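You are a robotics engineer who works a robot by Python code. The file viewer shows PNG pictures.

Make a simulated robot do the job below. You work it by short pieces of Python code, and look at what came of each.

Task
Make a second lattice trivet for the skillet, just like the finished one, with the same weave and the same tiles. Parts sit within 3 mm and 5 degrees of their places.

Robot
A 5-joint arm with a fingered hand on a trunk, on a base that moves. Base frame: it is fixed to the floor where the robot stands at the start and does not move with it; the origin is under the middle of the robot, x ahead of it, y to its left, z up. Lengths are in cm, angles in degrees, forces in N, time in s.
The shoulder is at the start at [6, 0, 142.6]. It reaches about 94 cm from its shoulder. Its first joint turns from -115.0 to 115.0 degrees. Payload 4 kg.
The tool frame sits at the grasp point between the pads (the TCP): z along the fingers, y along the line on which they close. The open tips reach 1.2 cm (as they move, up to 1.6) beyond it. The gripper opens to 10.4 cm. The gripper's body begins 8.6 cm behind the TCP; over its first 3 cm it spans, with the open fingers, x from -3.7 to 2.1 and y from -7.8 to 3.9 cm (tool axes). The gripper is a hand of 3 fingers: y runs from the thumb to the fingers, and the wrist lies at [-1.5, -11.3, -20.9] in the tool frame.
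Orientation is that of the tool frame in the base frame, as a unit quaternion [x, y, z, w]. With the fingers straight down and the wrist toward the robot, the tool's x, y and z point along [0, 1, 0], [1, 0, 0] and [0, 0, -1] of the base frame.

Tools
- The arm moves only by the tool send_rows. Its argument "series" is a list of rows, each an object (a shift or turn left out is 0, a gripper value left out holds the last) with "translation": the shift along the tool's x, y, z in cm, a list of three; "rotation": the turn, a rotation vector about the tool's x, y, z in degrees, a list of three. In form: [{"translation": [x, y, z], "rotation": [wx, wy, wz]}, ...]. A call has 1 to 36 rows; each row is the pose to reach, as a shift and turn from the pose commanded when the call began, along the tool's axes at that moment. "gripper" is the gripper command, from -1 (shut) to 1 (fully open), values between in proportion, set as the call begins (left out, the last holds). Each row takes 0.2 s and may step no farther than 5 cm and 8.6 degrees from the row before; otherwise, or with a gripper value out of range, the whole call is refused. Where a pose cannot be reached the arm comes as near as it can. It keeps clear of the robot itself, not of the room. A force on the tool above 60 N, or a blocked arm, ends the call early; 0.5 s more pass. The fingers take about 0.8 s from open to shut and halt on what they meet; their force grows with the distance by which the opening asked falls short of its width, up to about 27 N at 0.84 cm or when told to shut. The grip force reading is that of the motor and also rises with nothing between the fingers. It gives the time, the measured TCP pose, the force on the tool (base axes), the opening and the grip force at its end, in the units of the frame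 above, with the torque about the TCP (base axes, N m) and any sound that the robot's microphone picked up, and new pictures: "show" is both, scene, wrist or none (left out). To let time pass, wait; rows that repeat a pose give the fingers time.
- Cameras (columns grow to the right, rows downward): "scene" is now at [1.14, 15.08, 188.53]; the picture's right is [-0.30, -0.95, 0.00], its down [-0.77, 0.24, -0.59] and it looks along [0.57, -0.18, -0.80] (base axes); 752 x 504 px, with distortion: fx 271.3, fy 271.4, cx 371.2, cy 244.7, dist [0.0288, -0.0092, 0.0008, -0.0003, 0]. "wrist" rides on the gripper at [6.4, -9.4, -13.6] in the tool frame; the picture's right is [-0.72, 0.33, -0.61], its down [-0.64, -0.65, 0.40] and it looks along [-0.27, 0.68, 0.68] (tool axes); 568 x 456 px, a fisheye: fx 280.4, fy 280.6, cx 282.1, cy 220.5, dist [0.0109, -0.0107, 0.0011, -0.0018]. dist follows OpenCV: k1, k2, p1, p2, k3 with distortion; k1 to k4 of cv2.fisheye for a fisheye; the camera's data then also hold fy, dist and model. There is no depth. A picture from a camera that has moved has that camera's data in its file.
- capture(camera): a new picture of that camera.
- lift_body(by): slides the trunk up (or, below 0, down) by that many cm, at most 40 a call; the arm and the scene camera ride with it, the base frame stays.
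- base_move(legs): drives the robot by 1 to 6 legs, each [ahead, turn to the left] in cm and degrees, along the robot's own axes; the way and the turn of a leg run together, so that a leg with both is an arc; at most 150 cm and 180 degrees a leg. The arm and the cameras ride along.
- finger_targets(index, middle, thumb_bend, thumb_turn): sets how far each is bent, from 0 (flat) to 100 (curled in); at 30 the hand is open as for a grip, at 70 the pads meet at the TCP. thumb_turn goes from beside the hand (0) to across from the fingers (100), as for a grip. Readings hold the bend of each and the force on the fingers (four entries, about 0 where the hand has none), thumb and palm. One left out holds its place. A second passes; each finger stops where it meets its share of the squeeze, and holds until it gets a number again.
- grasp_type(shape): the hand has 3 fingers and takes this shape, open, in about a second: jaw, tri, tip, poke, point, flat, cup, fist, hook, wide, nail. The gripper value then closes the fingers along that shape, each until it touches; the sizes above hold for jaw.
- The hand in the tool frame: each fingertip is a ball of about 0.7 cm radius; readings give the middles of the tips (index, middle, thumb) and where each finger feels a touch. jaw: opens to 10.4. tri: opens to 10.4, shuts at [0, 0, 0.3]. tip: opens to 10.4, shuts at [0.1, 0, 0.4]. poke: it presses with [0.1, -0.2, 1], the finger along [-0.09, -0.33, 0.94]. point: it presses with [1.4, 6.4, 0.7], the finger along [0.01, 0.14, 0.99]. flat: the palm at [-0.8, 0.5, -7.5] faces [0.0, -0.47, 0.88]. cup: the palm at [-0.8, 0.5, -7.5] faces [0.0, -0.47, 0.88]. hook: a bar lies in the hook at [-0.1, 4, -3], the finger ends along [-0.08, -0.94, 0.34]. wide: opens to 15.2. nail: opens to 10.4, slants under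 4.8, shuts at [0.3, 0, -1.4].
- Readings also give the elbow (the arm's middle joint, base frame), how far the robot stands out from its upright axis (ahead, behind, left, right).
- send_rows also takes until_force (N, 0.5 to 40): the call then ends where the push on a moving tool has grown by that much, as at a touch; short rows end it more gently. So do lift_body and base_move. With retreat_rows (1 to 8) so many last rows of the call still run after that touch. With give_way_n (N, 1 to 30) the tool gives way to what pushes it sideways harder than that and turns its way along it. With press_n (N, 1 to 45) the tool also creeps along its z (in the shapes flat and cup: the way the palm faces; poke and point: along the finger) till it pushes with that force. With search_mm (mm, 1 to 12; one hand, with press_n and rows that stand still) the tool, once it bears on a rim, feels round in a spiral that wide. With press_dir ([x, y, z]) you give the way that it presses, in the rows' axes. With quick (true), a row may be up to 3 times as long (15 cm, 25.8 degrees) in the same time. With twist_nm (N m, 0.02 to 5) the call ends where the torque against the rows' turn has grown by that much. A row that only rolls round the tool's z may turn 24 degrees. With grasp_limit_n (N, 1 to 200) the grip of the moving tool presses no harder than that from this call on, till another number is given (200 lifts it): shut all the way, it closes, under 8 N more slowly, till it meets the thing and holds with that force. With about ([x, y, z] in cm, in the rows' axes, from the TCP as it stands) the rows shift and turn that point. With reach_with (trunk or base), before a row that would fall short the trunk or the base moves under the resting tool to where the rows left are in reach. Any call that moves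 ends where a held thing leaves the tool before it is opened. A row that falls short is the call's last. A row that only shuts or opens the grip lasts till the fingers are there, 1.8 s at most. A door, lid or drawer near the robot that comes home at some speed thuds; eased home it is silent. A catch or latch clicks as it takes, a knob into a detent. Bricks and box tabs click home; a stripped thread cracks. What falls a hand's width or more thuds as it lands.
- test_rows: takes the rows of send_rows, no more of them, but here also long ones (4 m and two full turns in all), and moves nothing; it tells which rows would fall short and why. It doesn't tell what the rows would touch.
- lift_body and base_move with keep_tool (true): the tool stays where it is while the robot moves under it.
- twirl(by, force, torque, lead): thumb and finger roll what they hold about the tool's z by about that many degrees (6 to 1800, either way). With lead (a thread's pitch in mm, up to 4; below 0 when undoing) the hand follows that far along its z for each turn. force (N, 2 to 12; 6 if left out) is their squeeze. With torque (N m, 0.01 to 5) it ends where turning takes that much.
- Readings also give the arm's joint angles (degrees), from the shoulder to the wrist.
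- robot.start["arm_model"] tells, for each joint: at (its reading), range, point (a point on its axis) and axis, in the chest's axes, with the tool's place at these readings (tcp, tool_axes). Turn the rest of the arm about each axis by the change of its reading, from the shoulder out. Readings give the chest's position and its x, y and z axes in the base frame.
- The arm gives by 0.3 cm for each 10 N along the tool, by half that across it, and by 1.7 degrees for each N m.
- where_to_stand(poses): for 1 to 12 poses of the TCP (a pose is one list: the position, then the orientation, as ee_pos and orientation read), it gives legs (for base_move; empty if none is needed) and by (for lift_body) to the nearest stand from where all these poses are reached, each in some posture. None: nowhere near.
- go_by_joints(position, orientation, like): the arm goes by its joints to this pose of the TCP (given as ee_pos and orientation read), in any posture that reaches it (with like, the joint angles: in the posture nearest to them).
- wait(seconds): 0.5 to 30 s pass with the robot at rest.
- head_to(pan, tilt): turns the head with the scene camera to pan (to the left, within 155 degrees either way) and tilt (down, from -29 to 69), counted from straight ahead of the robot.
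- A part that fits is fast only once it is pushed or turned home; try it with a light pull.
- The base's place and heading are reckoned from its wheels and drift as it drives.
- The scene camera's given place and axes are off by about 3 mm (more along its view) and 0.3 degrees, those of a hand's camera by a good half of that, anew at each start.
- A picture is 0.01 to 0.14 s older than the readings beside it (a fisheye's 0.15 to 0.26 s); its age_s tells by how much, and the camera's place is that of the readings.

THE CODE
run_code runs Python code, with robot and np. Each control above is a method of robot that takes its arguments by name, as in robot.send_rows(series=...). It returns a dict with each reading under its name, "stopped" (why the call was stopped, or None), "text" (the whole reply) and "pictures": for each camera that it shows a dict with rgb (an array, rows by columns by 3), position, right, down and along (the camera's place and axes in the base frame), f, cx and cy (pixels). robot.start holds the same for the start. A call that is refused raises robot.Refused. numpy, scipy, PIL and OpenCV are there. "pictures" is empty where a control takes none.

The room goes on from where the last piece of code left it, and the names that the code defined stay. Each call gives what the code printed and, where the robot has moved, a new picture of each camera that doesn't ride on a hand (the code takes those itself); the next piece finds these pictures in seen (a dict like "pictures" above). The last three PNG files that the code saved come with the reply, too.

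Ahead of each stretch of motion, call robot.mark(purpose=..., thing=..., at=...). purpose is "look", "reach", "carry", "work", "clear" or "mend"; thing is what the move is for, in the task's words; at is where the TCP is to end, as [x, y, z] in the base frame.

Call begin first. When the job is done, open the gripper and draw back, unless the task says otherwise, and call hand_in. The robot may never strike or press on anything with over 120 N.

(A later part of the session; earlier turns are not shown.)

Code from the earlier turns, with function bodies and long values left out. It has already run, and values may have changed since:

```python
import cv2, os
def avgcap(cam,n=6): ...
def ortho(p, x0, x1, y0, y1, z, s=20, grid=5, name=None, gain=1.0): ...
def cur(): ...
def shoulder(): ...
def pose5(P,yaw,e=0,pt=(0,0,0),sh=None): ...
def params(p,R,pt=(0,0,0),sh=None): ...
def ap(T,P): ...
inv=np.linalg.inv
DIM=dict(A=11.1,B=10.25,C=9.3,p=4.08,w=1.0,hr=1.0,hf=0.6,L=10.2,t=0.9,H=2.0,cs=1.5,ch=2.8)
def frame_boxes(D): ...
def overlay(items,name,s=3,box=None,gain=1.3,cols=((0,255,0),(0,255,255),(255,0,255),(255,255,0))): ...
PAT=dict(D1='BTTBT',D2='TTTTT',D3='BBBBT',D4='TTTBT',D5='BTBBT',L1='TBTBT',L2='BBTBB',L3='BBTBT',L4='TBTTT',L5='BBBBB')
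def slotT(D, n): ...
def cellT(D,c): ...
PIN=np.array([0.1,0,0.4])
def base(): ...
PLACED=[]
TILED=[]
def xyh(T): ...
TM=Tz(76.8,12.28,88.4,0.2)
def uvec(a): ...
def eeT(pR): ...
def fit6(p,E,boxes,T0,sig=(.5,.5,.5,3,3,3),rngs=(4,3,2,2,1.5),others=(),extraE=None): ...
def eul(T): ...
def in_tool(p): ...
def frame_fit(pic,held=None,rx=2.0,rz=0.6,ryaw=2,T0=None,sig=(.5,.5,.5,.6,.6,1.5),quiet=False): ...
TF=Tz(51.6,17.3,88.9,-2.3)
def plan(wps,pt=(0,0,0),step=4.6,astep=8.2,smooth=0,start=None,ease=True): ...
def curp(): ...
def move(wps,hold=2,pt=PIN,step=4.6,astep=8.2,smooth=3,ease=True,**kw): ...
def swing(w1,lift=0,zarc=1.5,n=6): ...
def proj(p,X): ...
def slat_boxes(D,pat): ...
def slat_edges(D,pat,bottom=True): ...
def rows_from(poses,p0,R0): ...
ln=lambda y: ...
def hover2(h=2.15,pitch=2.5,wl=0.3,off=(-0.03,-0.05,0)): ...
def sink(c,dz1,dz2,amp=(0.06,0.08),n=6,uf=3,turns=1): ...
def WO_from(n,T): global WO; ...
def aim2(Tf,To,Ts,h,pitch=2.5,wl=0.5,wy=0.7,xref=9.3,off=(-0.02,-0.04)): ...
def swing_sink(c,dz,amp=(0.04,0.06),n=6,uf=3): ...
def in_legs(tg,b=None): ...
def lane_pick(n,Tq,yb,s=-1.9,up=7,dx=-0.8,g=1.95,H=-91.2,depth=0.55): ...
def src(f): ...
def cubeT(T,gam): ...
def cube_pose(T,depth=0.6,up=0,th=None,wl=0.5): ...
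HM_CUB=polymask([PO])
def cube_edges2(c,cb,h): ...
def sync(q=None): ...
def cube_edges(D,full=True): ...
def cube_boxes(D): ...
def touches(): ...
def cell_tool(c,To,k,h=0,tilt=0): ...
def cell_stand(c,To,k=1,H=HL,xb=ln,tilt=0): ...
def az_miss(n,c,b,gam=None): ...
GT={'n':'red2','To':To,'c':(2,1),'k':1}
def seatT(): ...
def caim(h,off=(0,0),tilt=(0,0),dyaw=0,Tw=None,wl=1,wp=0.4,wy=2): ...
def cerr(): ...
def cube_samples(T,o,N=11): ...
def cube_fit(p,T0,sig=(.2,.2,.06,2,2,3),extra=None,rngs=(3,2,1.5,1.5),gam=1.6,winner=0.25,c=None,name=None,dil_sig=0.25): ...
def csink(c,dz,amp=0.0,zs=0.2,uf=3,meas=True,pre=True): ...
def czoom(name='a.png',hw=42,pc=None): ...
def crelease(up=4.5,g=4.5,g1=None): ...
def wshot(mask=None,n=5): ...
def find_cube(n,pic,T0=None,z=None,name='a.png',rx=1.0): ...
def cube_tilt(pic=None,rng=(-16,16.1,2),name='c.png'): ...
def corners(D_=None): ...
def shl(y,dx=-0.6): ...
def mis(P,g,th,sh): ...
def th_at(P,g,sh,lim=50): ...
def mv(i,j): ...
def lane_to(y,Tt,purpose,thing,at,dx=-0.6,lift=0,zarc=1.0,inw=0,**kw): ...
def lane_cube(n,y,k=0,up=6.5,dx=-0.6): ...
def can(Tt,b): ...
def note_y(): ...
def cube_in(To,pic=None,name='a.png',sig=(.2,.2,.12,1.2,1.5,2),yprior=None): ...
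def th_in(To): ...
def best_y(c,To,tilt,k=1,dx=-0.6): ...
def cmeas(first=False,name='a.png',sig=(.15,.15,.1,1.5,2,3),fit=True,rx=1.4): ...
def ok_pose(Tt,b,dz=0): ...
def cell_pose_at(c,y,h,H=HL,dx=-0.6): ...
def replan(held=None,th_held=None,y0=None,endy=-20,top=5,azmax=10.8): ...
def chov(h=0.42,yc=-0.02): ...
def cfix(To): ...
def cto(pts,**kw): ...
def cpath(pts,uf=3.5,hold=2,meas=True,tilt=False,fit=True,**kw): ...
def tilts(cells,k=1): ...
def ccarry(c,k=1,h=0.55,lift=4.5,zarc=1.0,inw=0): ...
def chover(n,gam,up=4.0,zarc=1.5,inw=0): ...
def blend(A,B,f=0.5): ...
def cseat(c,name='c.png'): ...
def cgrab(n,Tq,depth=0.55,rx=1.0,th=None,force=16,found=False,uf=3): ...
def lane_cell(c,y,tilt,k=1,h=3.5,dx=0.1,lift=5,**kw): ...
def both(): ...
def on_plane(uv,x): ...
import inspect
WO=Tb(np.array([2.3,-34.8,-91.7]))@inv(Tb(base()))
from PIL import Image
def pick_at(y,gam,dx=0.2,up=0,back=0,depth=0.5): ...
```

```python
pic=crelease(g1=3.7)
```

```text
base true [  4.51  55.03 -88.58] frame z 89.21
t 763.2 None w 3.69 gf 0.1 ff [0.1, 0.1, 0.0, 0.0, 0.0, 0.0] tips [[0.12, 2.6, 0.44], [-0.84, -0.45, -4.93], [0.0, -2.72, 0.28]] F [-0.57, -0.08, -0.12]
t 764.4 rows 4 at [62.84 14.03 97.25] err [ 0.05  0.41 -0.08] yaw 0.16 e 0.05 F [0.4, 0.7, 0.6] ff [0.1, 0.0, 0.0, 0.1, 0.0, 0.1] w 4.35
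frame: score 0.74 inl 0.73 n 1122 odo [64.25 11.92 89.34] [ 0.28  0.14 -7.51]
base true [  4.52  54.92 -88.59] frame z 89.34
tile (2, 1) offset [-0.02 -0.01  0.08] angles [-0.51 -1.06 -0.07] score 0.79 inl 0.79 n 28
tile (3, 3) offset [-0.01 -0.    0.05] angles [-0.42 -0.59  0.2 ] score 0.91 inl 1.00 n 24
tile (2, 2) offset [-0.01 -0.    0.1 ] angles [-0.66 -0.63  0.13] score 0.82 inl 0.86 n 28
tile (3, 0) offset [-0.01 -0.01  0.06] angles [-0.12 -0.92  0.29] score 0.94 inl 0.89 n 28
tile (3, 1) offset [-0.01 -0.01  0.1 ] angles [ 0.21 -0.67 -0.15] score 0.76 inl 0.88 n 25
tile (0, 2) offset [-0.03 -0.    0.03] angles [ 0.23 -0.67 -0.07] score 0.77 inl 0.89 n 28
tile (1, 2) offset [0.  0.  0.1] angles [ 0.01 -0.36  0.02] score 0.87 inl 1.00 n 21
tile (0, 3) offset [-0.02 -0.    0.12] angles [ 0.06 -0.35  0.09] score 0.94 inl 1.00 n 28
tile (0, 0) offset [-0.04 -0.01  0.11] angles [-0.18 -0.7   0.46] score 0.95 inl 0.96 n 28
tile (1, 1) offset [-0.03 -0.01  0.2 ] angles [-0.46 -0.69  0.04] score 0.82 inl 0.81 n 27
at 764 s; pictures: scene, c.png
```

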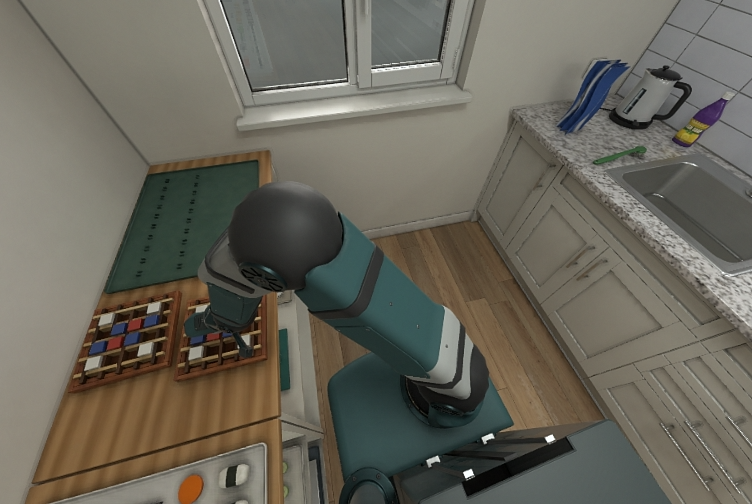

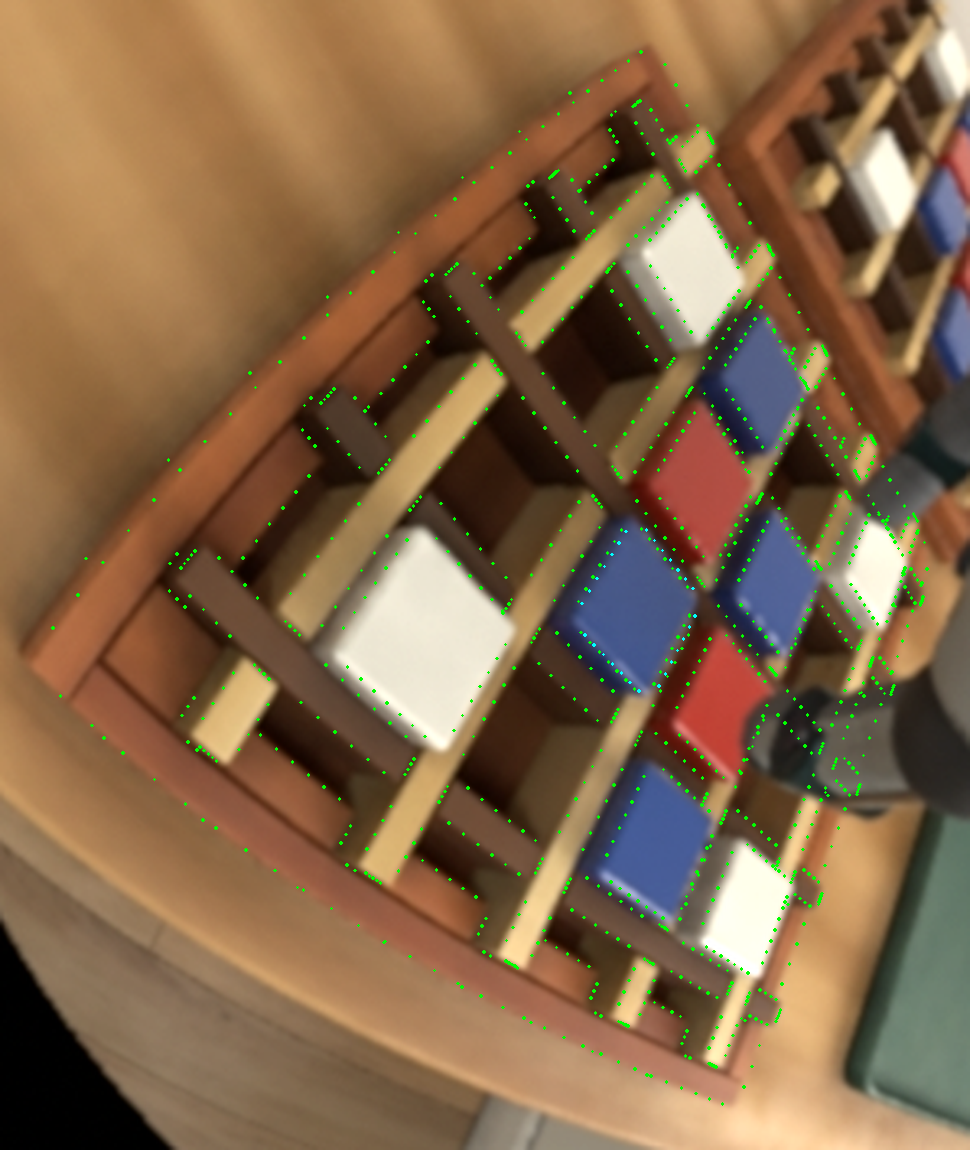

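```python
print(params(*cur(),PIN), shoulder(), base())
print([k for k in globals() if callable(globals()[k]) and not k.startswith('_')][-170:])
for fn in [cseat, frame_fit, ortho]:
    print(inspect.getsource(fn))
print(DIM)
```

```text
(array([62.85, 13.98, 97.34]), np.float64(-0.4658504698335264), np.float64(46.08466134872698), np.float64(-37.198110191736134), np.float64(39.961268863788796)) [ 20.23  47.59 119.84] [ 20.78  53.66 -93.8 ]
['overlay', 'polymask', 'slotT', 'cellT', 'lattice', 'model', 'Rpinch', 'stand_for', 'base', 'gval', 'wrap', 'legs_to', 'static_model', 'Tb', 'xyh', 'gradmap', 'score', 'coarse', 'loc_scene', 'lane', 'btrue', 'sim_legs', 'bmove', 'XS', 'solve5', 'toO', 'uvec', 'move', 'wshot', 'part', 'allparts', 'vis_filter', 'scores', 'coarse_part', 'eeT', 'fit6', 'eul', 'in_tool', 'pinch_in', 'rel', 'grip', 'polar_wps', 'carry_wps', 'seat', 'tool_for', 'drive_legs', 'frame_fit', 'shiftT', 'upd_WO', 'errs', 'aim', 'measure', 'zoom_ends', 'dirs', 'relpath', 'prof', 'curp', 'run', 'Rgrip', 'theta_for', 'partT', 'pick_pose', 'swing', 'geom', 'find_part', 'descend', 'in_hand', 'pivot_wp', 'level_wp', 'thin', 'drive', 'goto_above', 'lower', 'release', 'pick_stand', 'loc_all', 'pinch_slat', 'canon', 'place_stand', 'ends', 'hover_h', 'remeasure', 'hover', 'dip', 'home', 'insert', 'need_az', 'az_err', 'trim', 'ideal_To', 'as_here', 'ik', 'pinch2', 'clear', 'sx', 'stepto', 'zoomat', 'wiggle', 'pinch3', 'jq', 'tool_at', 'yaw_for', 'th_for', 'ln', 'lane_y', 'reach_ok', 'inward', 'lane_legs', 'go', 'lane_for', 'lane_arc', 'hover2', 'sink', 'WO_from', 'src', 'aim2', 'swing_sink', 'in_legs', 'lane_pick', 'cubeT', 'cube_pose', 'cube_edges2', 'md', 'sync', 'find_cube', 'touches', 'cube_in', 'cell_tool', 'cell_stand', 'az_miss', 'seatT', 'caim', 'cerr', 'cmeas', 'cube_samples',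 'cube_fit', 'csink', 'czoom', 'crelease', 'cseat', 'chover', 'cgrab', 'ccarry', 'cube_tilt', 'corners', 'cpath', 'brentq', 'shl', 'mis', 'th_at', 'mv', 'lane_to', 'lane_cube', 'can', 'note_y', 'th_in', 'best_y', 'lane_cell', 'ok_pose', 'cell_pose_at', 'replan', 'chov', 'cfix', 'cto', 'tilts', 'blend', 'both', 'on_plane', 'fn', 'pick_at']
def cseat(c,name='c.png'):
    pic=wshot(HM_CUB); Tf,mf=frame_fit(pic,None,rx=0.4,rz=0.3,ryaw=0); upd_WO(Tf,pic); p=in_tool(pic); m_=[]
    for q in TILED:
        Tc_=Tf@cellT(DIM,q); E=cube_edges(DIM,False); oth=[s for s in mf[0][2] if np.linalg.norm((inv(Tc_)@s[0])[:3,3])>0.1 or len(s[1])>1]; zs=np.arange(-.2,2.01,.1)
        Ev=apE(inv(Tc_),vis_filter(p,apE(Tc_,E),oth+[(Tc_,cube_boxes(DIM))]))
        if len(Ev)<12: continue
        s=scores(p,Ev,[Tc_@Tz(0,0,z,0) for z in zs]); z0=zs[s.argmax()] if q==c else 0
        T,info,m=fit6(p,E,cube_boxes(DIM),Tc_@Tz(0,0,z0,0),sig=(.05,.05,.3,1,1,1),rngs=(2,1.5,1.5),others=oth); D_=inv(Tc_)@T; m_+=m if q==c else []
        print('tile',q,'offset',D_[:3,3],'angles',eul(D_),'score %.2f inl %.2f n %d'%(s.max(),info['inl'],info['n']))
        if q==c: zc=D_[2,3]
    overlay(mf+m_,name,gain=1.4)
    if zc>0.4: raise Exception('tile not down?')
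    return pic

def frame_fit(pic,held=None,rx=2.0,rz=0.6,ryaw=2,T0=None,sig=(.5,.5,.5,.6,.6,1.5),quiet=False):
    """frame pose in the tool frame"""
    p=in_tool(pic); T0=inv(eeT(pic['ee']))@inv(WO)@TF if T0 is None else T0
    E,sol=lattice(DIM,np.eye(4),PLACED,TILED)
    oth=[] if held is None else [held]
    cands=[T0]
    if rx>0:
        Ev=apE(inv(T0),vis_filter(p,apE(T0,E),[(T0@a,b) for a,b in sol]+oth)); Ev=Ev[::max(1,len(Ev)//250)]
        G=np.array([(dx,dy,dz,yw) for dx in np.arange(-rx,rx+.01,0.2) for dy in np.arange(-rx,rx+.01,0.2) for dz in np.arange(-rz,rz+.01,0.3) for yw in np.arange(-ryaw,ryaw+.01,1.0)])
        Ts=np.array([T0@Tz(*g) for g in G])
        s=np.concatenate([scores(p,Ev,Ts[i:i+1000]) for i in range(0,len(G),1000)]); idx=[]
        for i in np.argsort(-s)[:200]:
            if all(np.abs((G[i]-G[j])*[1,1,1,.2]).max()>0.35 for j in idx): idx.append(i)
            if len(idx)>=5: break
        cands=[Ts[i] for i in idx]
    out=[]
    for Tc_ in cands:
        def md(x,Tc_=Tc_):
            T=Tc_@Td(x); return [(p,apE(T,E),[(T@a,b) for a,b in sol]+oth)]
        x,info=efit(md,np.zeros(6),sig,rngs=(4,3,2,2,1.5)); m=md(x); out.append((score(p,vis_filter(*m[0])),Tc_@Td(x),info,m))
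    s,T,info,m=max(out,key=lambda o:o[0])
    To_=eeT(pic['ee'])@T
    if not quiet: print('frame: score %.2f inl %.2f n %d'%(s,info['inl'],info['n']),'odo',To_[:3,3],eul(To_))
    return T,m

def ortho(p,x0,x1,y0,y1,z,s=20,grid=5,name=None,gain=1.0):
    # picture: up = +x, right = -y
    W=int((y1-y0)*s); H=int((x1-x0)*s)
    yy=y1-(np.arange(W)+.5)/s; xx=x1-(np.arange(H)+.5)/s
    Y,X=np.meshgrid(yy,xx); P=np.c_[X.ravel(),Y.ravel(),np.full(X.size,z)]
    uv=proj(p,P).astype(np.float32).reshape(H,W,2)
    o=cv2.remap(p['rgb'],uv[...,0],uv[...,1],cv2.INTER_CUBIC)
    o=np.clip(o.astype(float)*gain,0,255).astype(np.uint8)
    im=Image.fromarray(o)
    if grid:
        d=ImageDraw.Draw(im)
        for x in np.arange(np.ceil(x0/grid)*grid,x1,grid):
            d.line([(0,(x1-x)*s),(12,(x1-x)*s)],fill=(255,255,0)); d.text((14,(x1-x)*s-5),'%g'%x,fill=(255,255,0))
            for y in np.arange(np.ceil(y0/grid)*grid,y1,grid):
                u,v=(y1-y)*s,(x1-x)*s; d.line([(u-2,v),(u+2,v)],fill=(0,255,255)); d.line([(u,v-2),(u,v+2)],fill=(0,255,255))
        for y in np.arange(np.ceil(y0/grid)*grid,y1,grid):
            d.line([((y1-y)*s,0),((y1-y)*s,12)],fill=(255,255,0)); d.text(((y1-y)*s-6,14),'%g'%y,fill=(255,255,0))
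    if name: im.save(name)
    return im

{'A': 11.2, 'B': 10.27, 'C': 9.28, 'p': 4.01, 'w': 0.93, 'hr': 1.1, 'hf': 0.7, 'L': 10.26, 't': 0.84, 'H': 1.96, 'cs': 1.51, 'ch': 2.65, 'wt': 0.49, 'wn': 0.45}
at 764 s; pictures: none, as the robot has not moved
```

```python
from scipy.ndimage import distance_transform_edt
print(HM_CUB.shape,HM_CUB.dtype,HM_CUB.mean())
free=(HM_CUB==0) if HM_CUB[230,100]==0 else (HM_CUB!=0)
yy,xx=np.mgrid[:456,:568]; free&=(np.hypot(xx-282,yy-220)<275); free[:,330:]=False; free[[0,-1],:]=False; free[:,0]=False
dist=distance_transform_edt(free)
p0=in_tool(pic); sh=shoulder()
cs=np.array([ap(inv(WO)@T_,[a,b,2]) for T_ in (TF,TM) for a in (-11,11) for b in (-11,11)]); cen=np.array([ap(inv(WO)@T_,[0,0,2]) for T_ in (TF,TM)])
res=[]
for az in range(-80,-30,5):
  for r_ in (40,46,52,58):
    for z in (106,110,114,118):
      for roll in range(-45,30,10):
        for e in (25,35,45,55):
            P=np.r_[sh[:2]+r_*uvec(az)[:2],z]; Te=eeT(pose5(P,az-roll,e,PIN)); q=np.array([ap(inv(Te),c) for c in cs]); uv=proj(p0,q)
            if not np.all((uv[:,0]>0)&(uv[:,0]<567)&(uv[:,1]>0)&(uv[:,1]<455)): continue
            m=dist[uv[:,1].astype(int),uv[:,0].astype(int)].min()
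            if m<8: continue
            A=[cv2.contourArea(cv2.convexHull(uv[i:i+4].astype(np.float32))) for i in (0,4)]
            res.append((min(A),m,az,r_,z,roll,e,A))
res.sort(key=lambda v:-v[0]); print(len(res))
for v in res[:15]: print(np.round(v[:7]),np.round(v[7]))
print('---')
for v in [v for v in res if v[2]<=-55 and v[3]<=52][:15]: print(np.round(v[:7]),np.round(v[7]))
```

```text
(456, 568) bool 0.21408605139609588
672
[16982.    19.   -40.    58.   106.    15.    25.] [33276. 16982.]
[16374.    19.   -40.    58.   106.     5.    25.] [33658. 16374.]
[15287.    20.   -40.    58.   110.    15.    25.] [27230. 15287.]
[14838.    23.   -40.    58.   110.     5.    25.] [27562. 14838.]
[14769.    16.   -45.    58.   110.     5.    25.] [28736. 14769.]
[14340.    12.   -40.    58.   110.    -5.    25.] [27892. 14340.]
[14293.    13.   -45.    58.   110.    -5.    25.] [29088. 14293.]
[14079.     8.   -40.    58.   110.    15.    35.] [28336. 14079.]
[13761.    10.   -45.    58.   110.   -15.    25.] [29369. 13761.]
[13728.    14.   -40.    58.   114.    15.    25.] [22637. 13728.]
[13396.    26.   -40.    58.   114.     5.    25.] [22924. 13396.]
[13359.    19.   -45.    58.   114.     5.    25.] [23772. 13359.]
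[13198.     9.   -45.    58.   110.   -25.    25.] [29567. 13198.]
[13068.    14.   -40.    58.   114.    25.    35.] [23230. 13068.]
[13023.    18.   -40.    58.   114.    -5.    25.] [23209. 13023.]
---
[9333.   10.  -55.   52.  118.   -5.   25.] [18573.  9333.]
[9051.   12.  -55.   52.  118.  -15.   25.] [18553.  9051.]
[8151.    8.  -55.   46.  118.    5.   25.] [16760.  8151.]
[7913.   18.  -55.   46.  118.   -5.   25.] [16657.  7913.]
[7742.   13.  -55.   46.  114.   -5.   35.] [19229.  7742.]
[7673.   10.  -55.   46.  118.    5.   35.] [16834.  7673.]
[7458.   20.  -55.   46.  118.   -5.   35.] [16783.  7458.]
[7442.   11.  -55.   46.  114.  -15.   35.] [19004.  7442.]
[7281.    8.  -55.   46.  118.    5.   45.] [17103.  7281.]
[7207.   25.  -55.   46.  118.  -15.   35.] [16651.  7207.]
[6979.    8.  -55.   46.  110.  -15.   45.] [21744.  6979.]
[6931.   15.  -55.   46.  118.  -25.   35.] [16443.  6931.]
[6877.   14.  -55.   40.  118.    5.   25.] [14674.  6877.]
[6671.   10.  -55.   46.  114.  -25.   45.] [18949.  6671.]
[6647.   11.  -55.   40.  118.   -5.   25.] [14450.  6647.]
at 764 s; pictures: none, as the robot has not moved
```

```python
az,r_,z,roll,e=-55,46,113,-12,36
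P=np.r_[sh[:2]+r_*uvec(az)[:2],z]; w=(P,az-roll,e)
wps=swing(w,zarc=3,n=5); ps=plan(wps,PIN,4.6,8.2,3)
t=robot.test_rows(series=rows_from(ps,*curp()))['text']; print(t[:300])
if t.startswith('every row'):
    robot.mark(purpose='clear',thing='the finished second trivet',at=list(P))
    r=move(wps,hold=1,gripper=1)
    pw=wshot(HM_CUB,n=10); Image.fromarray(np.clip(pw['rgb']*1.2,0,255).astype(np.uint8)).resize((1420,1140),Image.BICUBIC).save('a.png')
    ps_=avgcap('scene',10); Image.fromarray(ps_['rgb'].astype(np.uint8)).crop((50,265,290,405)).resize((1440,840),Image.BICUBIC).save('b.png')
```

```text
every row is in reach
fingertips at the last pose, as now bent (base frame): [[48.7, 7.6, 112.9], [46.3, 9.8, 118.3], [44.4, 11.9, 113.2]]
t 766.8 rows 9 at [ 46.44   9.93 112.97] err [-0.17  0.02 -0.03] yaw 0.14 e 0.02 F [0.3, 0.5, 0.5] ff [0.0, 0.0, 0.0, 0.0, 0.1, 0.0] w 10.41
at 767 s; pictures: scene, a.png, b.png
```

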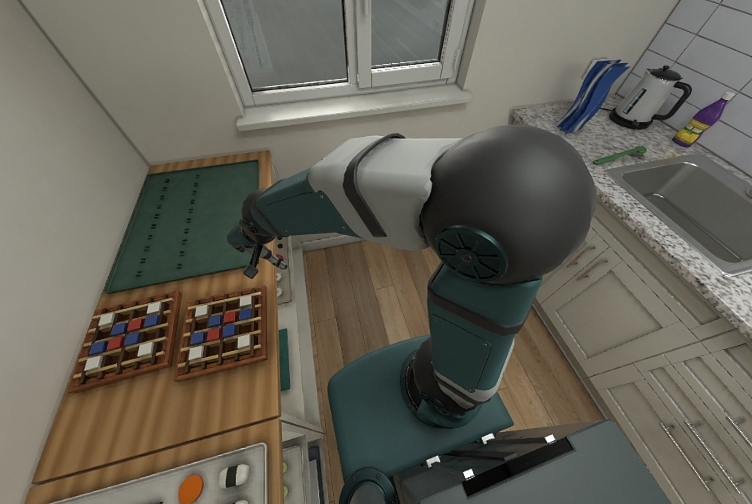

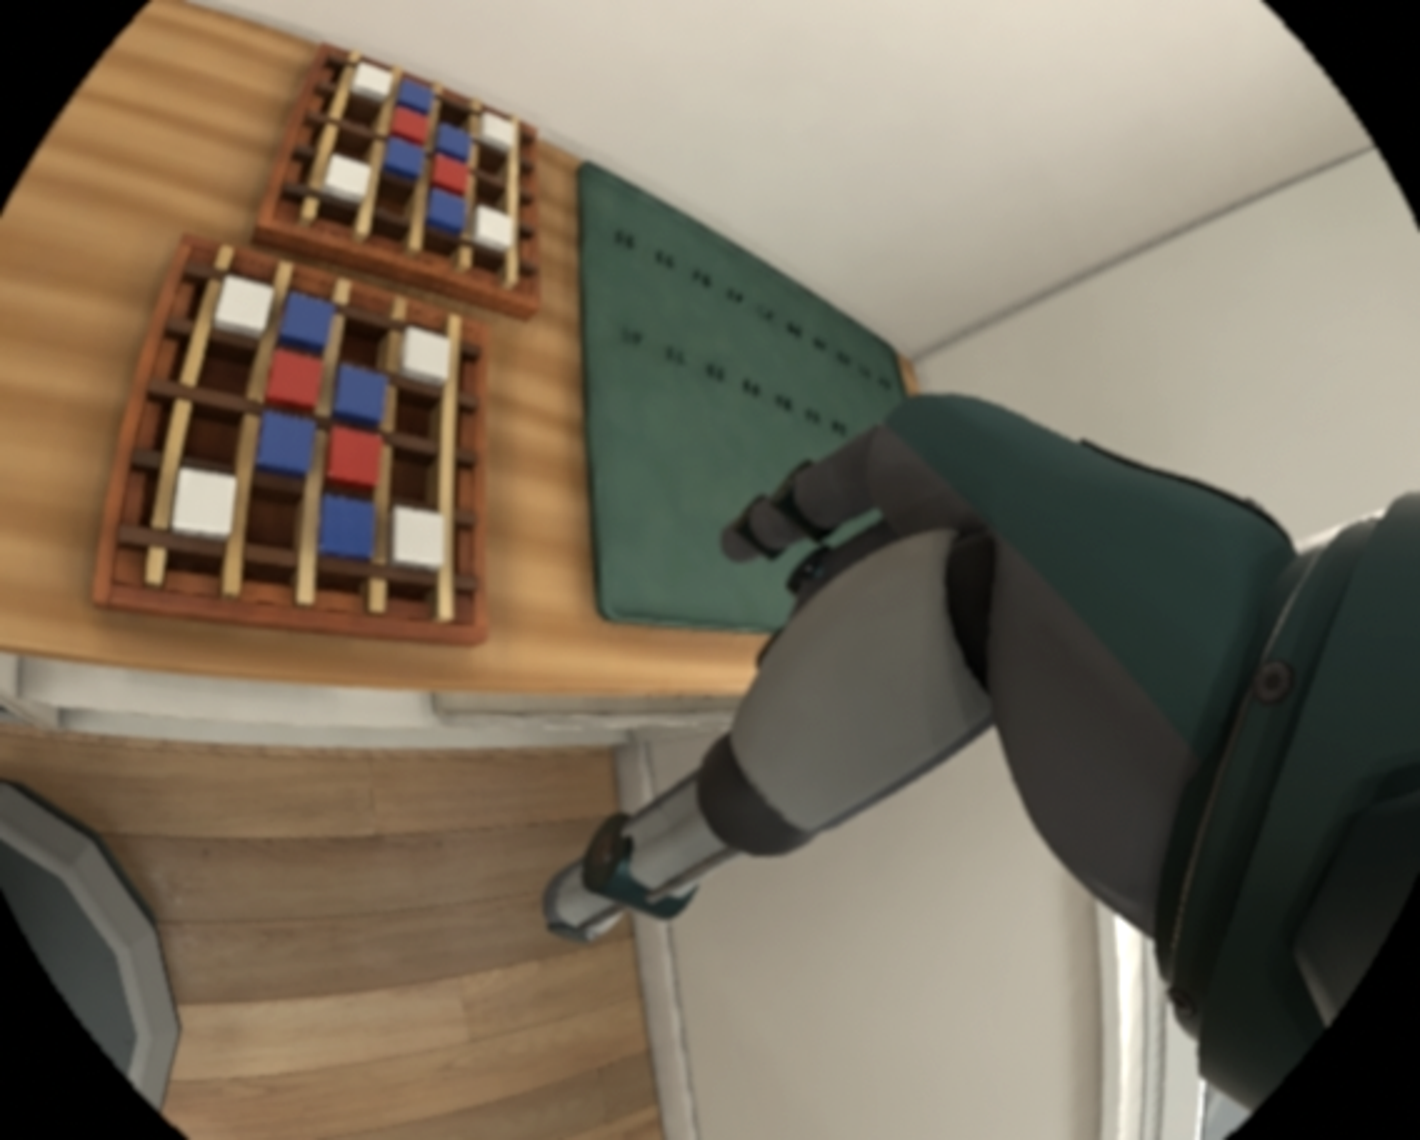

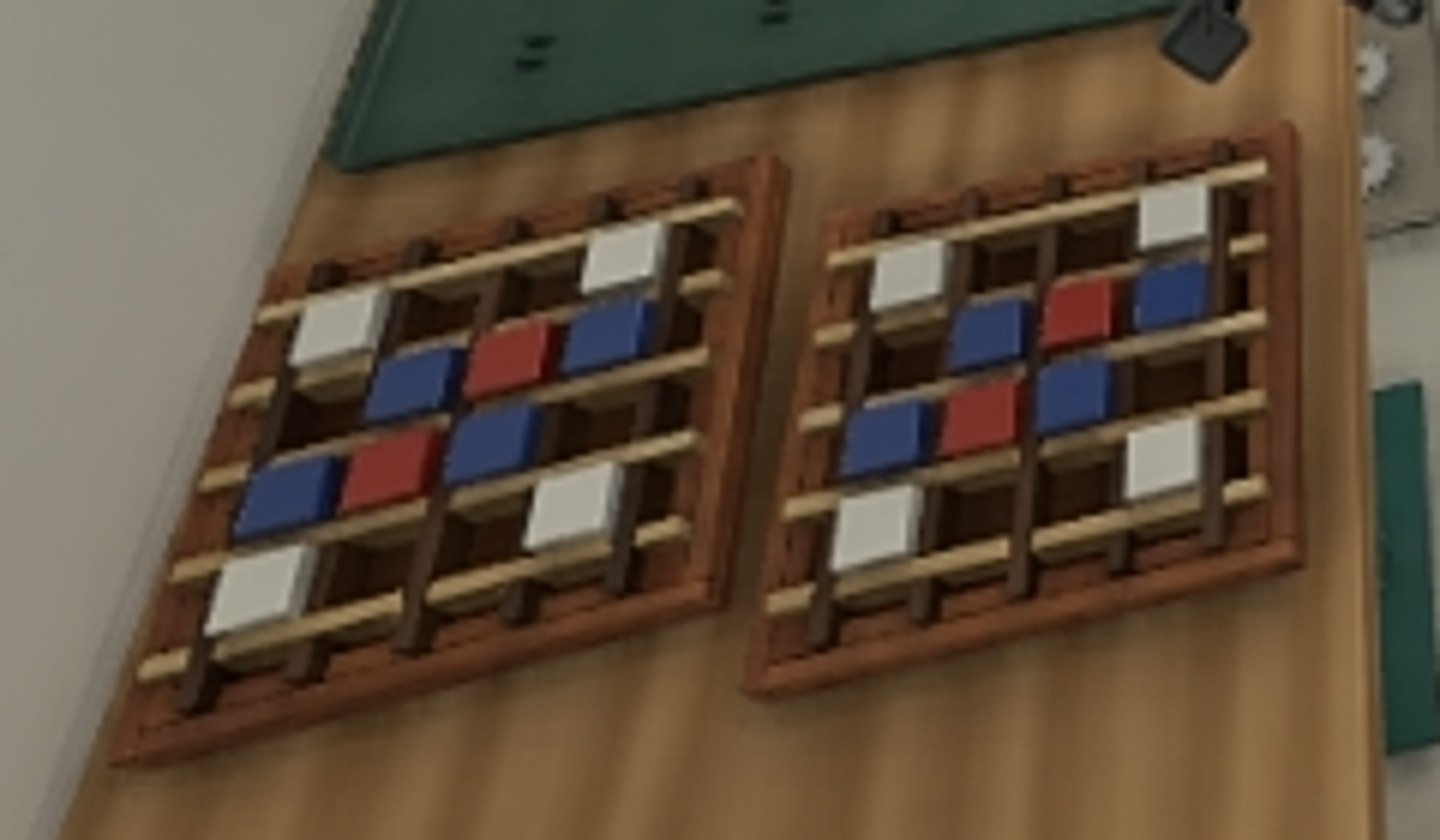

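```python
pw['mask']=HM_CUB; p=in_tool(pw); Te=eeT(pw['ee'])
Tf_,mf_=frame_fit(pw,None,rx=1.0,rz=0.6,ryaw=1)
Tm_,mm_=frame_fit(pw,None,rx=1.4,rz=0.9,ryaw=1,T0=Tf_@inv(TF)@TM)
print('model relative to new frame now',xyh(inv(Tf_)@Tm_),'at start',xyh(inv(TF)@TM))
def rect(p,T,z,s=32,h=12):
    W=int(2*h*s); yy=h-(np.arange(W)+.5)/s; Y,X=np.meshgrid(yy,yy); Pq=np.c_[X.ravel(),Y.ravel(),np.full(X.size,z)]@T[:3,:3].T+T[:3,3]
    uv=proj(p,Pq).astype(np.float32).reshape(W,W,2); return np.clip(cv2.remap(p['rgb'].astype(np.float32),uv[...,0],uv[...,1],cv2.INTER_CUBIC)*1.4,0,255).astype(np.uint8)
Image.fromarray(np.hstack([rect(p,Tm_,DIM['H']),rect(p,Tf_,DIM['H'])])).save('a.png')
overlay(mf_+mm_,'b.png',gain=1.3)
for nm,T_,m_ in (('model',Tm_,mm_),('new',Tf_,mf_)):
    out=[]
    for q in sorted(TILED):
        Tc_=T_@cellT(DIM,q); E=cube_edges(DIM,False); oth=[s for s in m_[0][2] if np.linalg.norm((inv(Tc_)@s[0])[:3,3])>0.1 or len(s[1])>1]
        T,info,m=fit6(p,E,cube_boxes(DIM),Tc_,sig=(.05,.05,.3,1,1,1),rngs=(2,1.5,1.5),others=oth); out.append('%s %.2f'%(q,(inv(Tc_)@T)[2,3]))
    print(nm,out)
print(PLACED)
```

```text
frame: score 0.74 inl 0.79 n 1301 odo [64.39 11.9  89.3 ] [ 0.27 -0.04 -7.52]
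frame: score 0.62 inl 0.77 n 1167 odo [88.94  4.55 89.08] [ 0.32 -0.05 -4.95]
model relative to new frame now [25.3  -4.07  2.57] at start [25.38 -4.    2.5 ]
model ['(0, 0) 0.07', '(0, 2) 0.08', '(0, 3) 0.12', '(1, 1) 0.13', '(1, 2) 0.12', '(2, 1) 0.11', '(2, 2) 0.13', '(3, 0) 0.06', '(3, 1) 0.04', '(3, 3) 0.02']
new ['(0, 0) 0.07', '(0, 2) -0.12', '(0, 3) 0.18', '(1, 1) 0.16', '(1, 2) 0.16', '(2, 1) 0.03', '(2, 2) 0.14', '(3, 0) 0.07', '(3, 1) 0.13', '(3, 3) 0.08']
['D2', 'L4', 'D4', 'L1', 'D1', 'L3', 'D5', 'L2', 'D3', 'L5']
at 767 s; pictures: a.png, b.png
```

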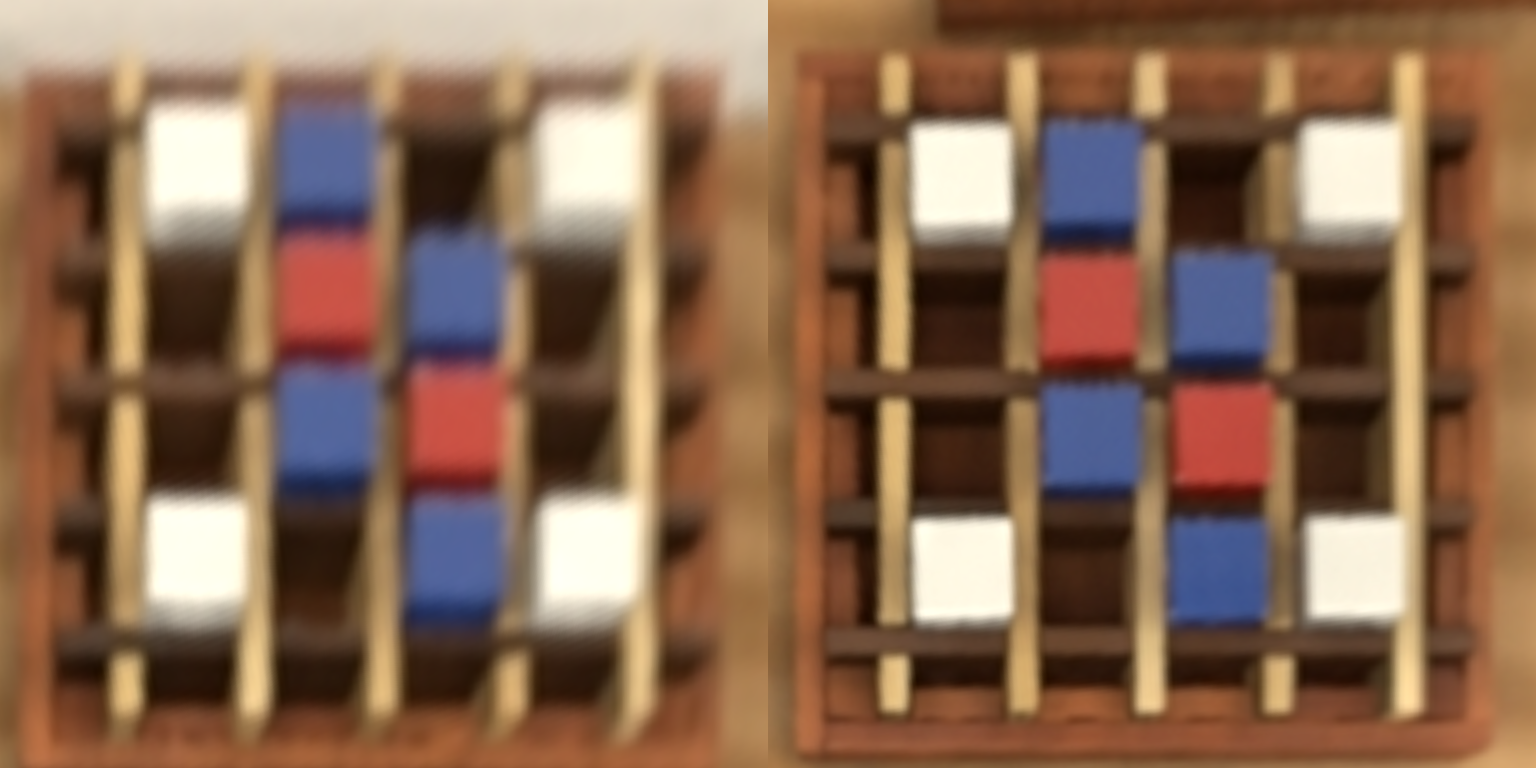

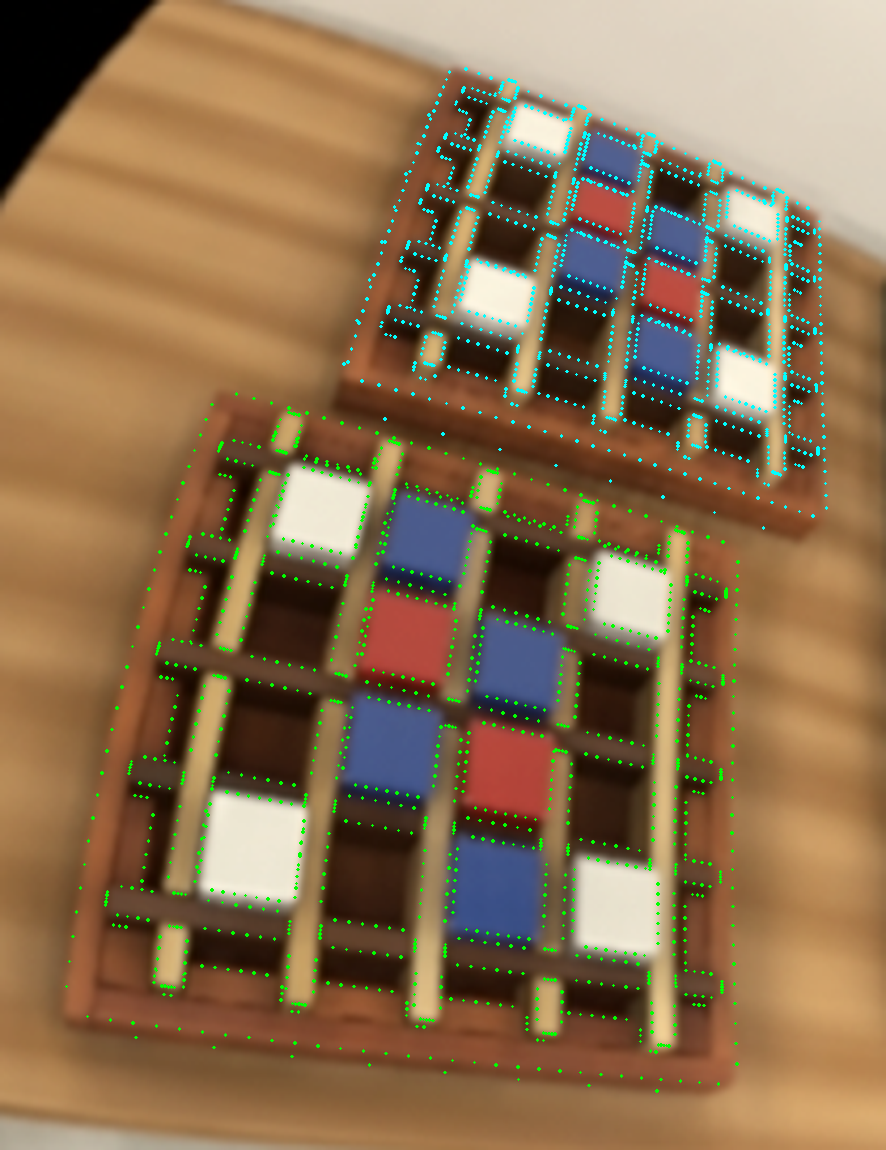

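```python
from scipy.ndimage import map_coordinates
def cross(p,T):
    M=np.zeros((5,5))
    g=p['rgb'].astype(float).mean(2)
    for i in range(5):
        for j in range(5):
            pts=np.array([ap(T,[(i-2)*DIM['p']+a,(2-j)*DIM['p']+b,DIM['H']]) for a in (-.12,0,.12) for b in (-.1,0,.1)]); uv=proj(p,pts)
            M[4-i,j]=map_coordinates(g,uv[:,::-1].T,order=1).mean()
    return M
A,B=cross(p,Tm_),cross(p,Tf_); print(np.round(A)); print(np.round(B)); 
print(PAT)
for nm,T_,m_ in (('model',Tm_,mm_),('new',Tf_,mf_)):
    for n in sorted(PLACED):
        Ts=T_@slotT(DIM,n); oth=[s for s in m_[0][2] if not np.allclose(s[0],Ts,atol=1e-3) or len(s[1])==len(frame_boxes(DIM))]
        T,info,m=fit6(p,slat_edges(DIM,PAT[n],False),slat_boxes(DIM,PAT[n]),Ts,sig=(.2,.1,.3,.5,1,.5),rngs=(2,1.5,1.5),others=oth); D_=inv(Ts)@T
        print(nm,n,np.round(D_[:3,3],2),np.round(eul(D_),1),'inl %.2f n %d'%(info['inl'],info['n']))
```

```text
[[ 68. 120.  75.  65. 155.]
 [121.  97.  92.  77. 125.]
 [ 66.  59.  59.  72. 141.]
 [116. 117.  90.  90. 156.]
 [ 47. 130. 114.  51. 131.]]
[[ 48. 104.  52.  48. 128.]
 [120.  90.  93.  49. 125.]
 [ 53.  44.  38.  46. 133.]
 [115. 101. 104.  90. 129.]
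 [ 57. 109. 127.  50. 132.]]
{'D1': 'BTTBT', 'D2': 'TTTTT', 'D3': 'BBBBT', 'D4': 'TTTBT', 'D5': 'BTBBT', 'L1': 'TBTBT', 'L2': 'BBTBB', 'L3': 'BBTBT', 'L4': 'TBTTT', 'L5': 'BBBBB', 'D2r': 'TTTTT', 'L4r': 'TTTBT', 'D4r': 'TBTTT', 'L1r': 'TBTBT', 'D1r': 'TBTTB', 'L3r': 'TBTBB', 'D5r': 'TBBTB', 'L2r': 'BBTBB', 'D3r': 'TBBBB', 'L5r': 'BBBBB'}
model D1 [-0.03 -0.02  0.04] [-0.  -0.3 -0. ] inl 0.88 n 78
model D2 [-0.08  0.04  0.03] [-0.   0.2  0.2] inl 0.91 n 79
model D3 [-0.12  0.    0.12] [ 0.1 -0.3  0. ] inl 0.83 n 64
model D4 [-0.04  0.03  0.05] [-0.  -0.2  0.2] inl 0.78 n 79
model D5 [-0.09  0.01  0.14] [-0.  -0.3 -0. ] inl 0.85 n 52
model L1 [-0.02  0.04 -0.03] [-0.1  0.3 -0.2] inl 0.72 n 89
model L2 [-0.06 -0.03 -0.03] [-0.   0.2  0. ] inl 0.81 n 68
model L3 [-0.03 -0.02 -0.02] [-0.   0.1 -0.3] inl 0.95 n 64
model L4 [-0.08 -0.02  0.01] [-0.   0.1  0.2] inl 0.90 n 83
model L5 [-0.08 -0.03 -0.03] [-0.  -0.2 -0.1] inl 1.00 n 62
new D1 [-0.08 -0.03  0.1 ] [ 0.1 -0.   0.1] inl 0.78 n 90
new D2 [-0.05 -0.    0.01] [0.  0.2 0.1] inl 0.84 n 82
new D3 [-0.07 -0.01  0.08] [0.1 0.  0. ] inl 0.95 n 56
new D4 [-0.04 -0.02 -0.03] [ 0.  0. -0.] inl 0.93 n 83
new D5 [-0.04 -0.01 -0.19] [-0.1 -0.4  0.2] inl 0.88 n 49
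new L1 [-0.01  0.02  0.04] [-0.   0.3 -0.1] inl 0.88 n 98
new L2 [ 0.03 -0.01  0.  ] [-0.  -0.3  0.1] inl 0.78 n 82
new L3 [ 0.    0.03 -0.  ] [-0.  -0.3 -0.1] inl 0.96 n 73
new L4 [-0.    0.01 -0.01] [-0.  -0.4  0. ] inl 0.93 n 87
new L5 [-0.05  0.02  0.06] [-0.1 -0.3  0.1] inl 1.00 n 62
at 767 s; pictures: none, as the robot has not moved
```

Request:
hand_in()

```text
Handed in.
```

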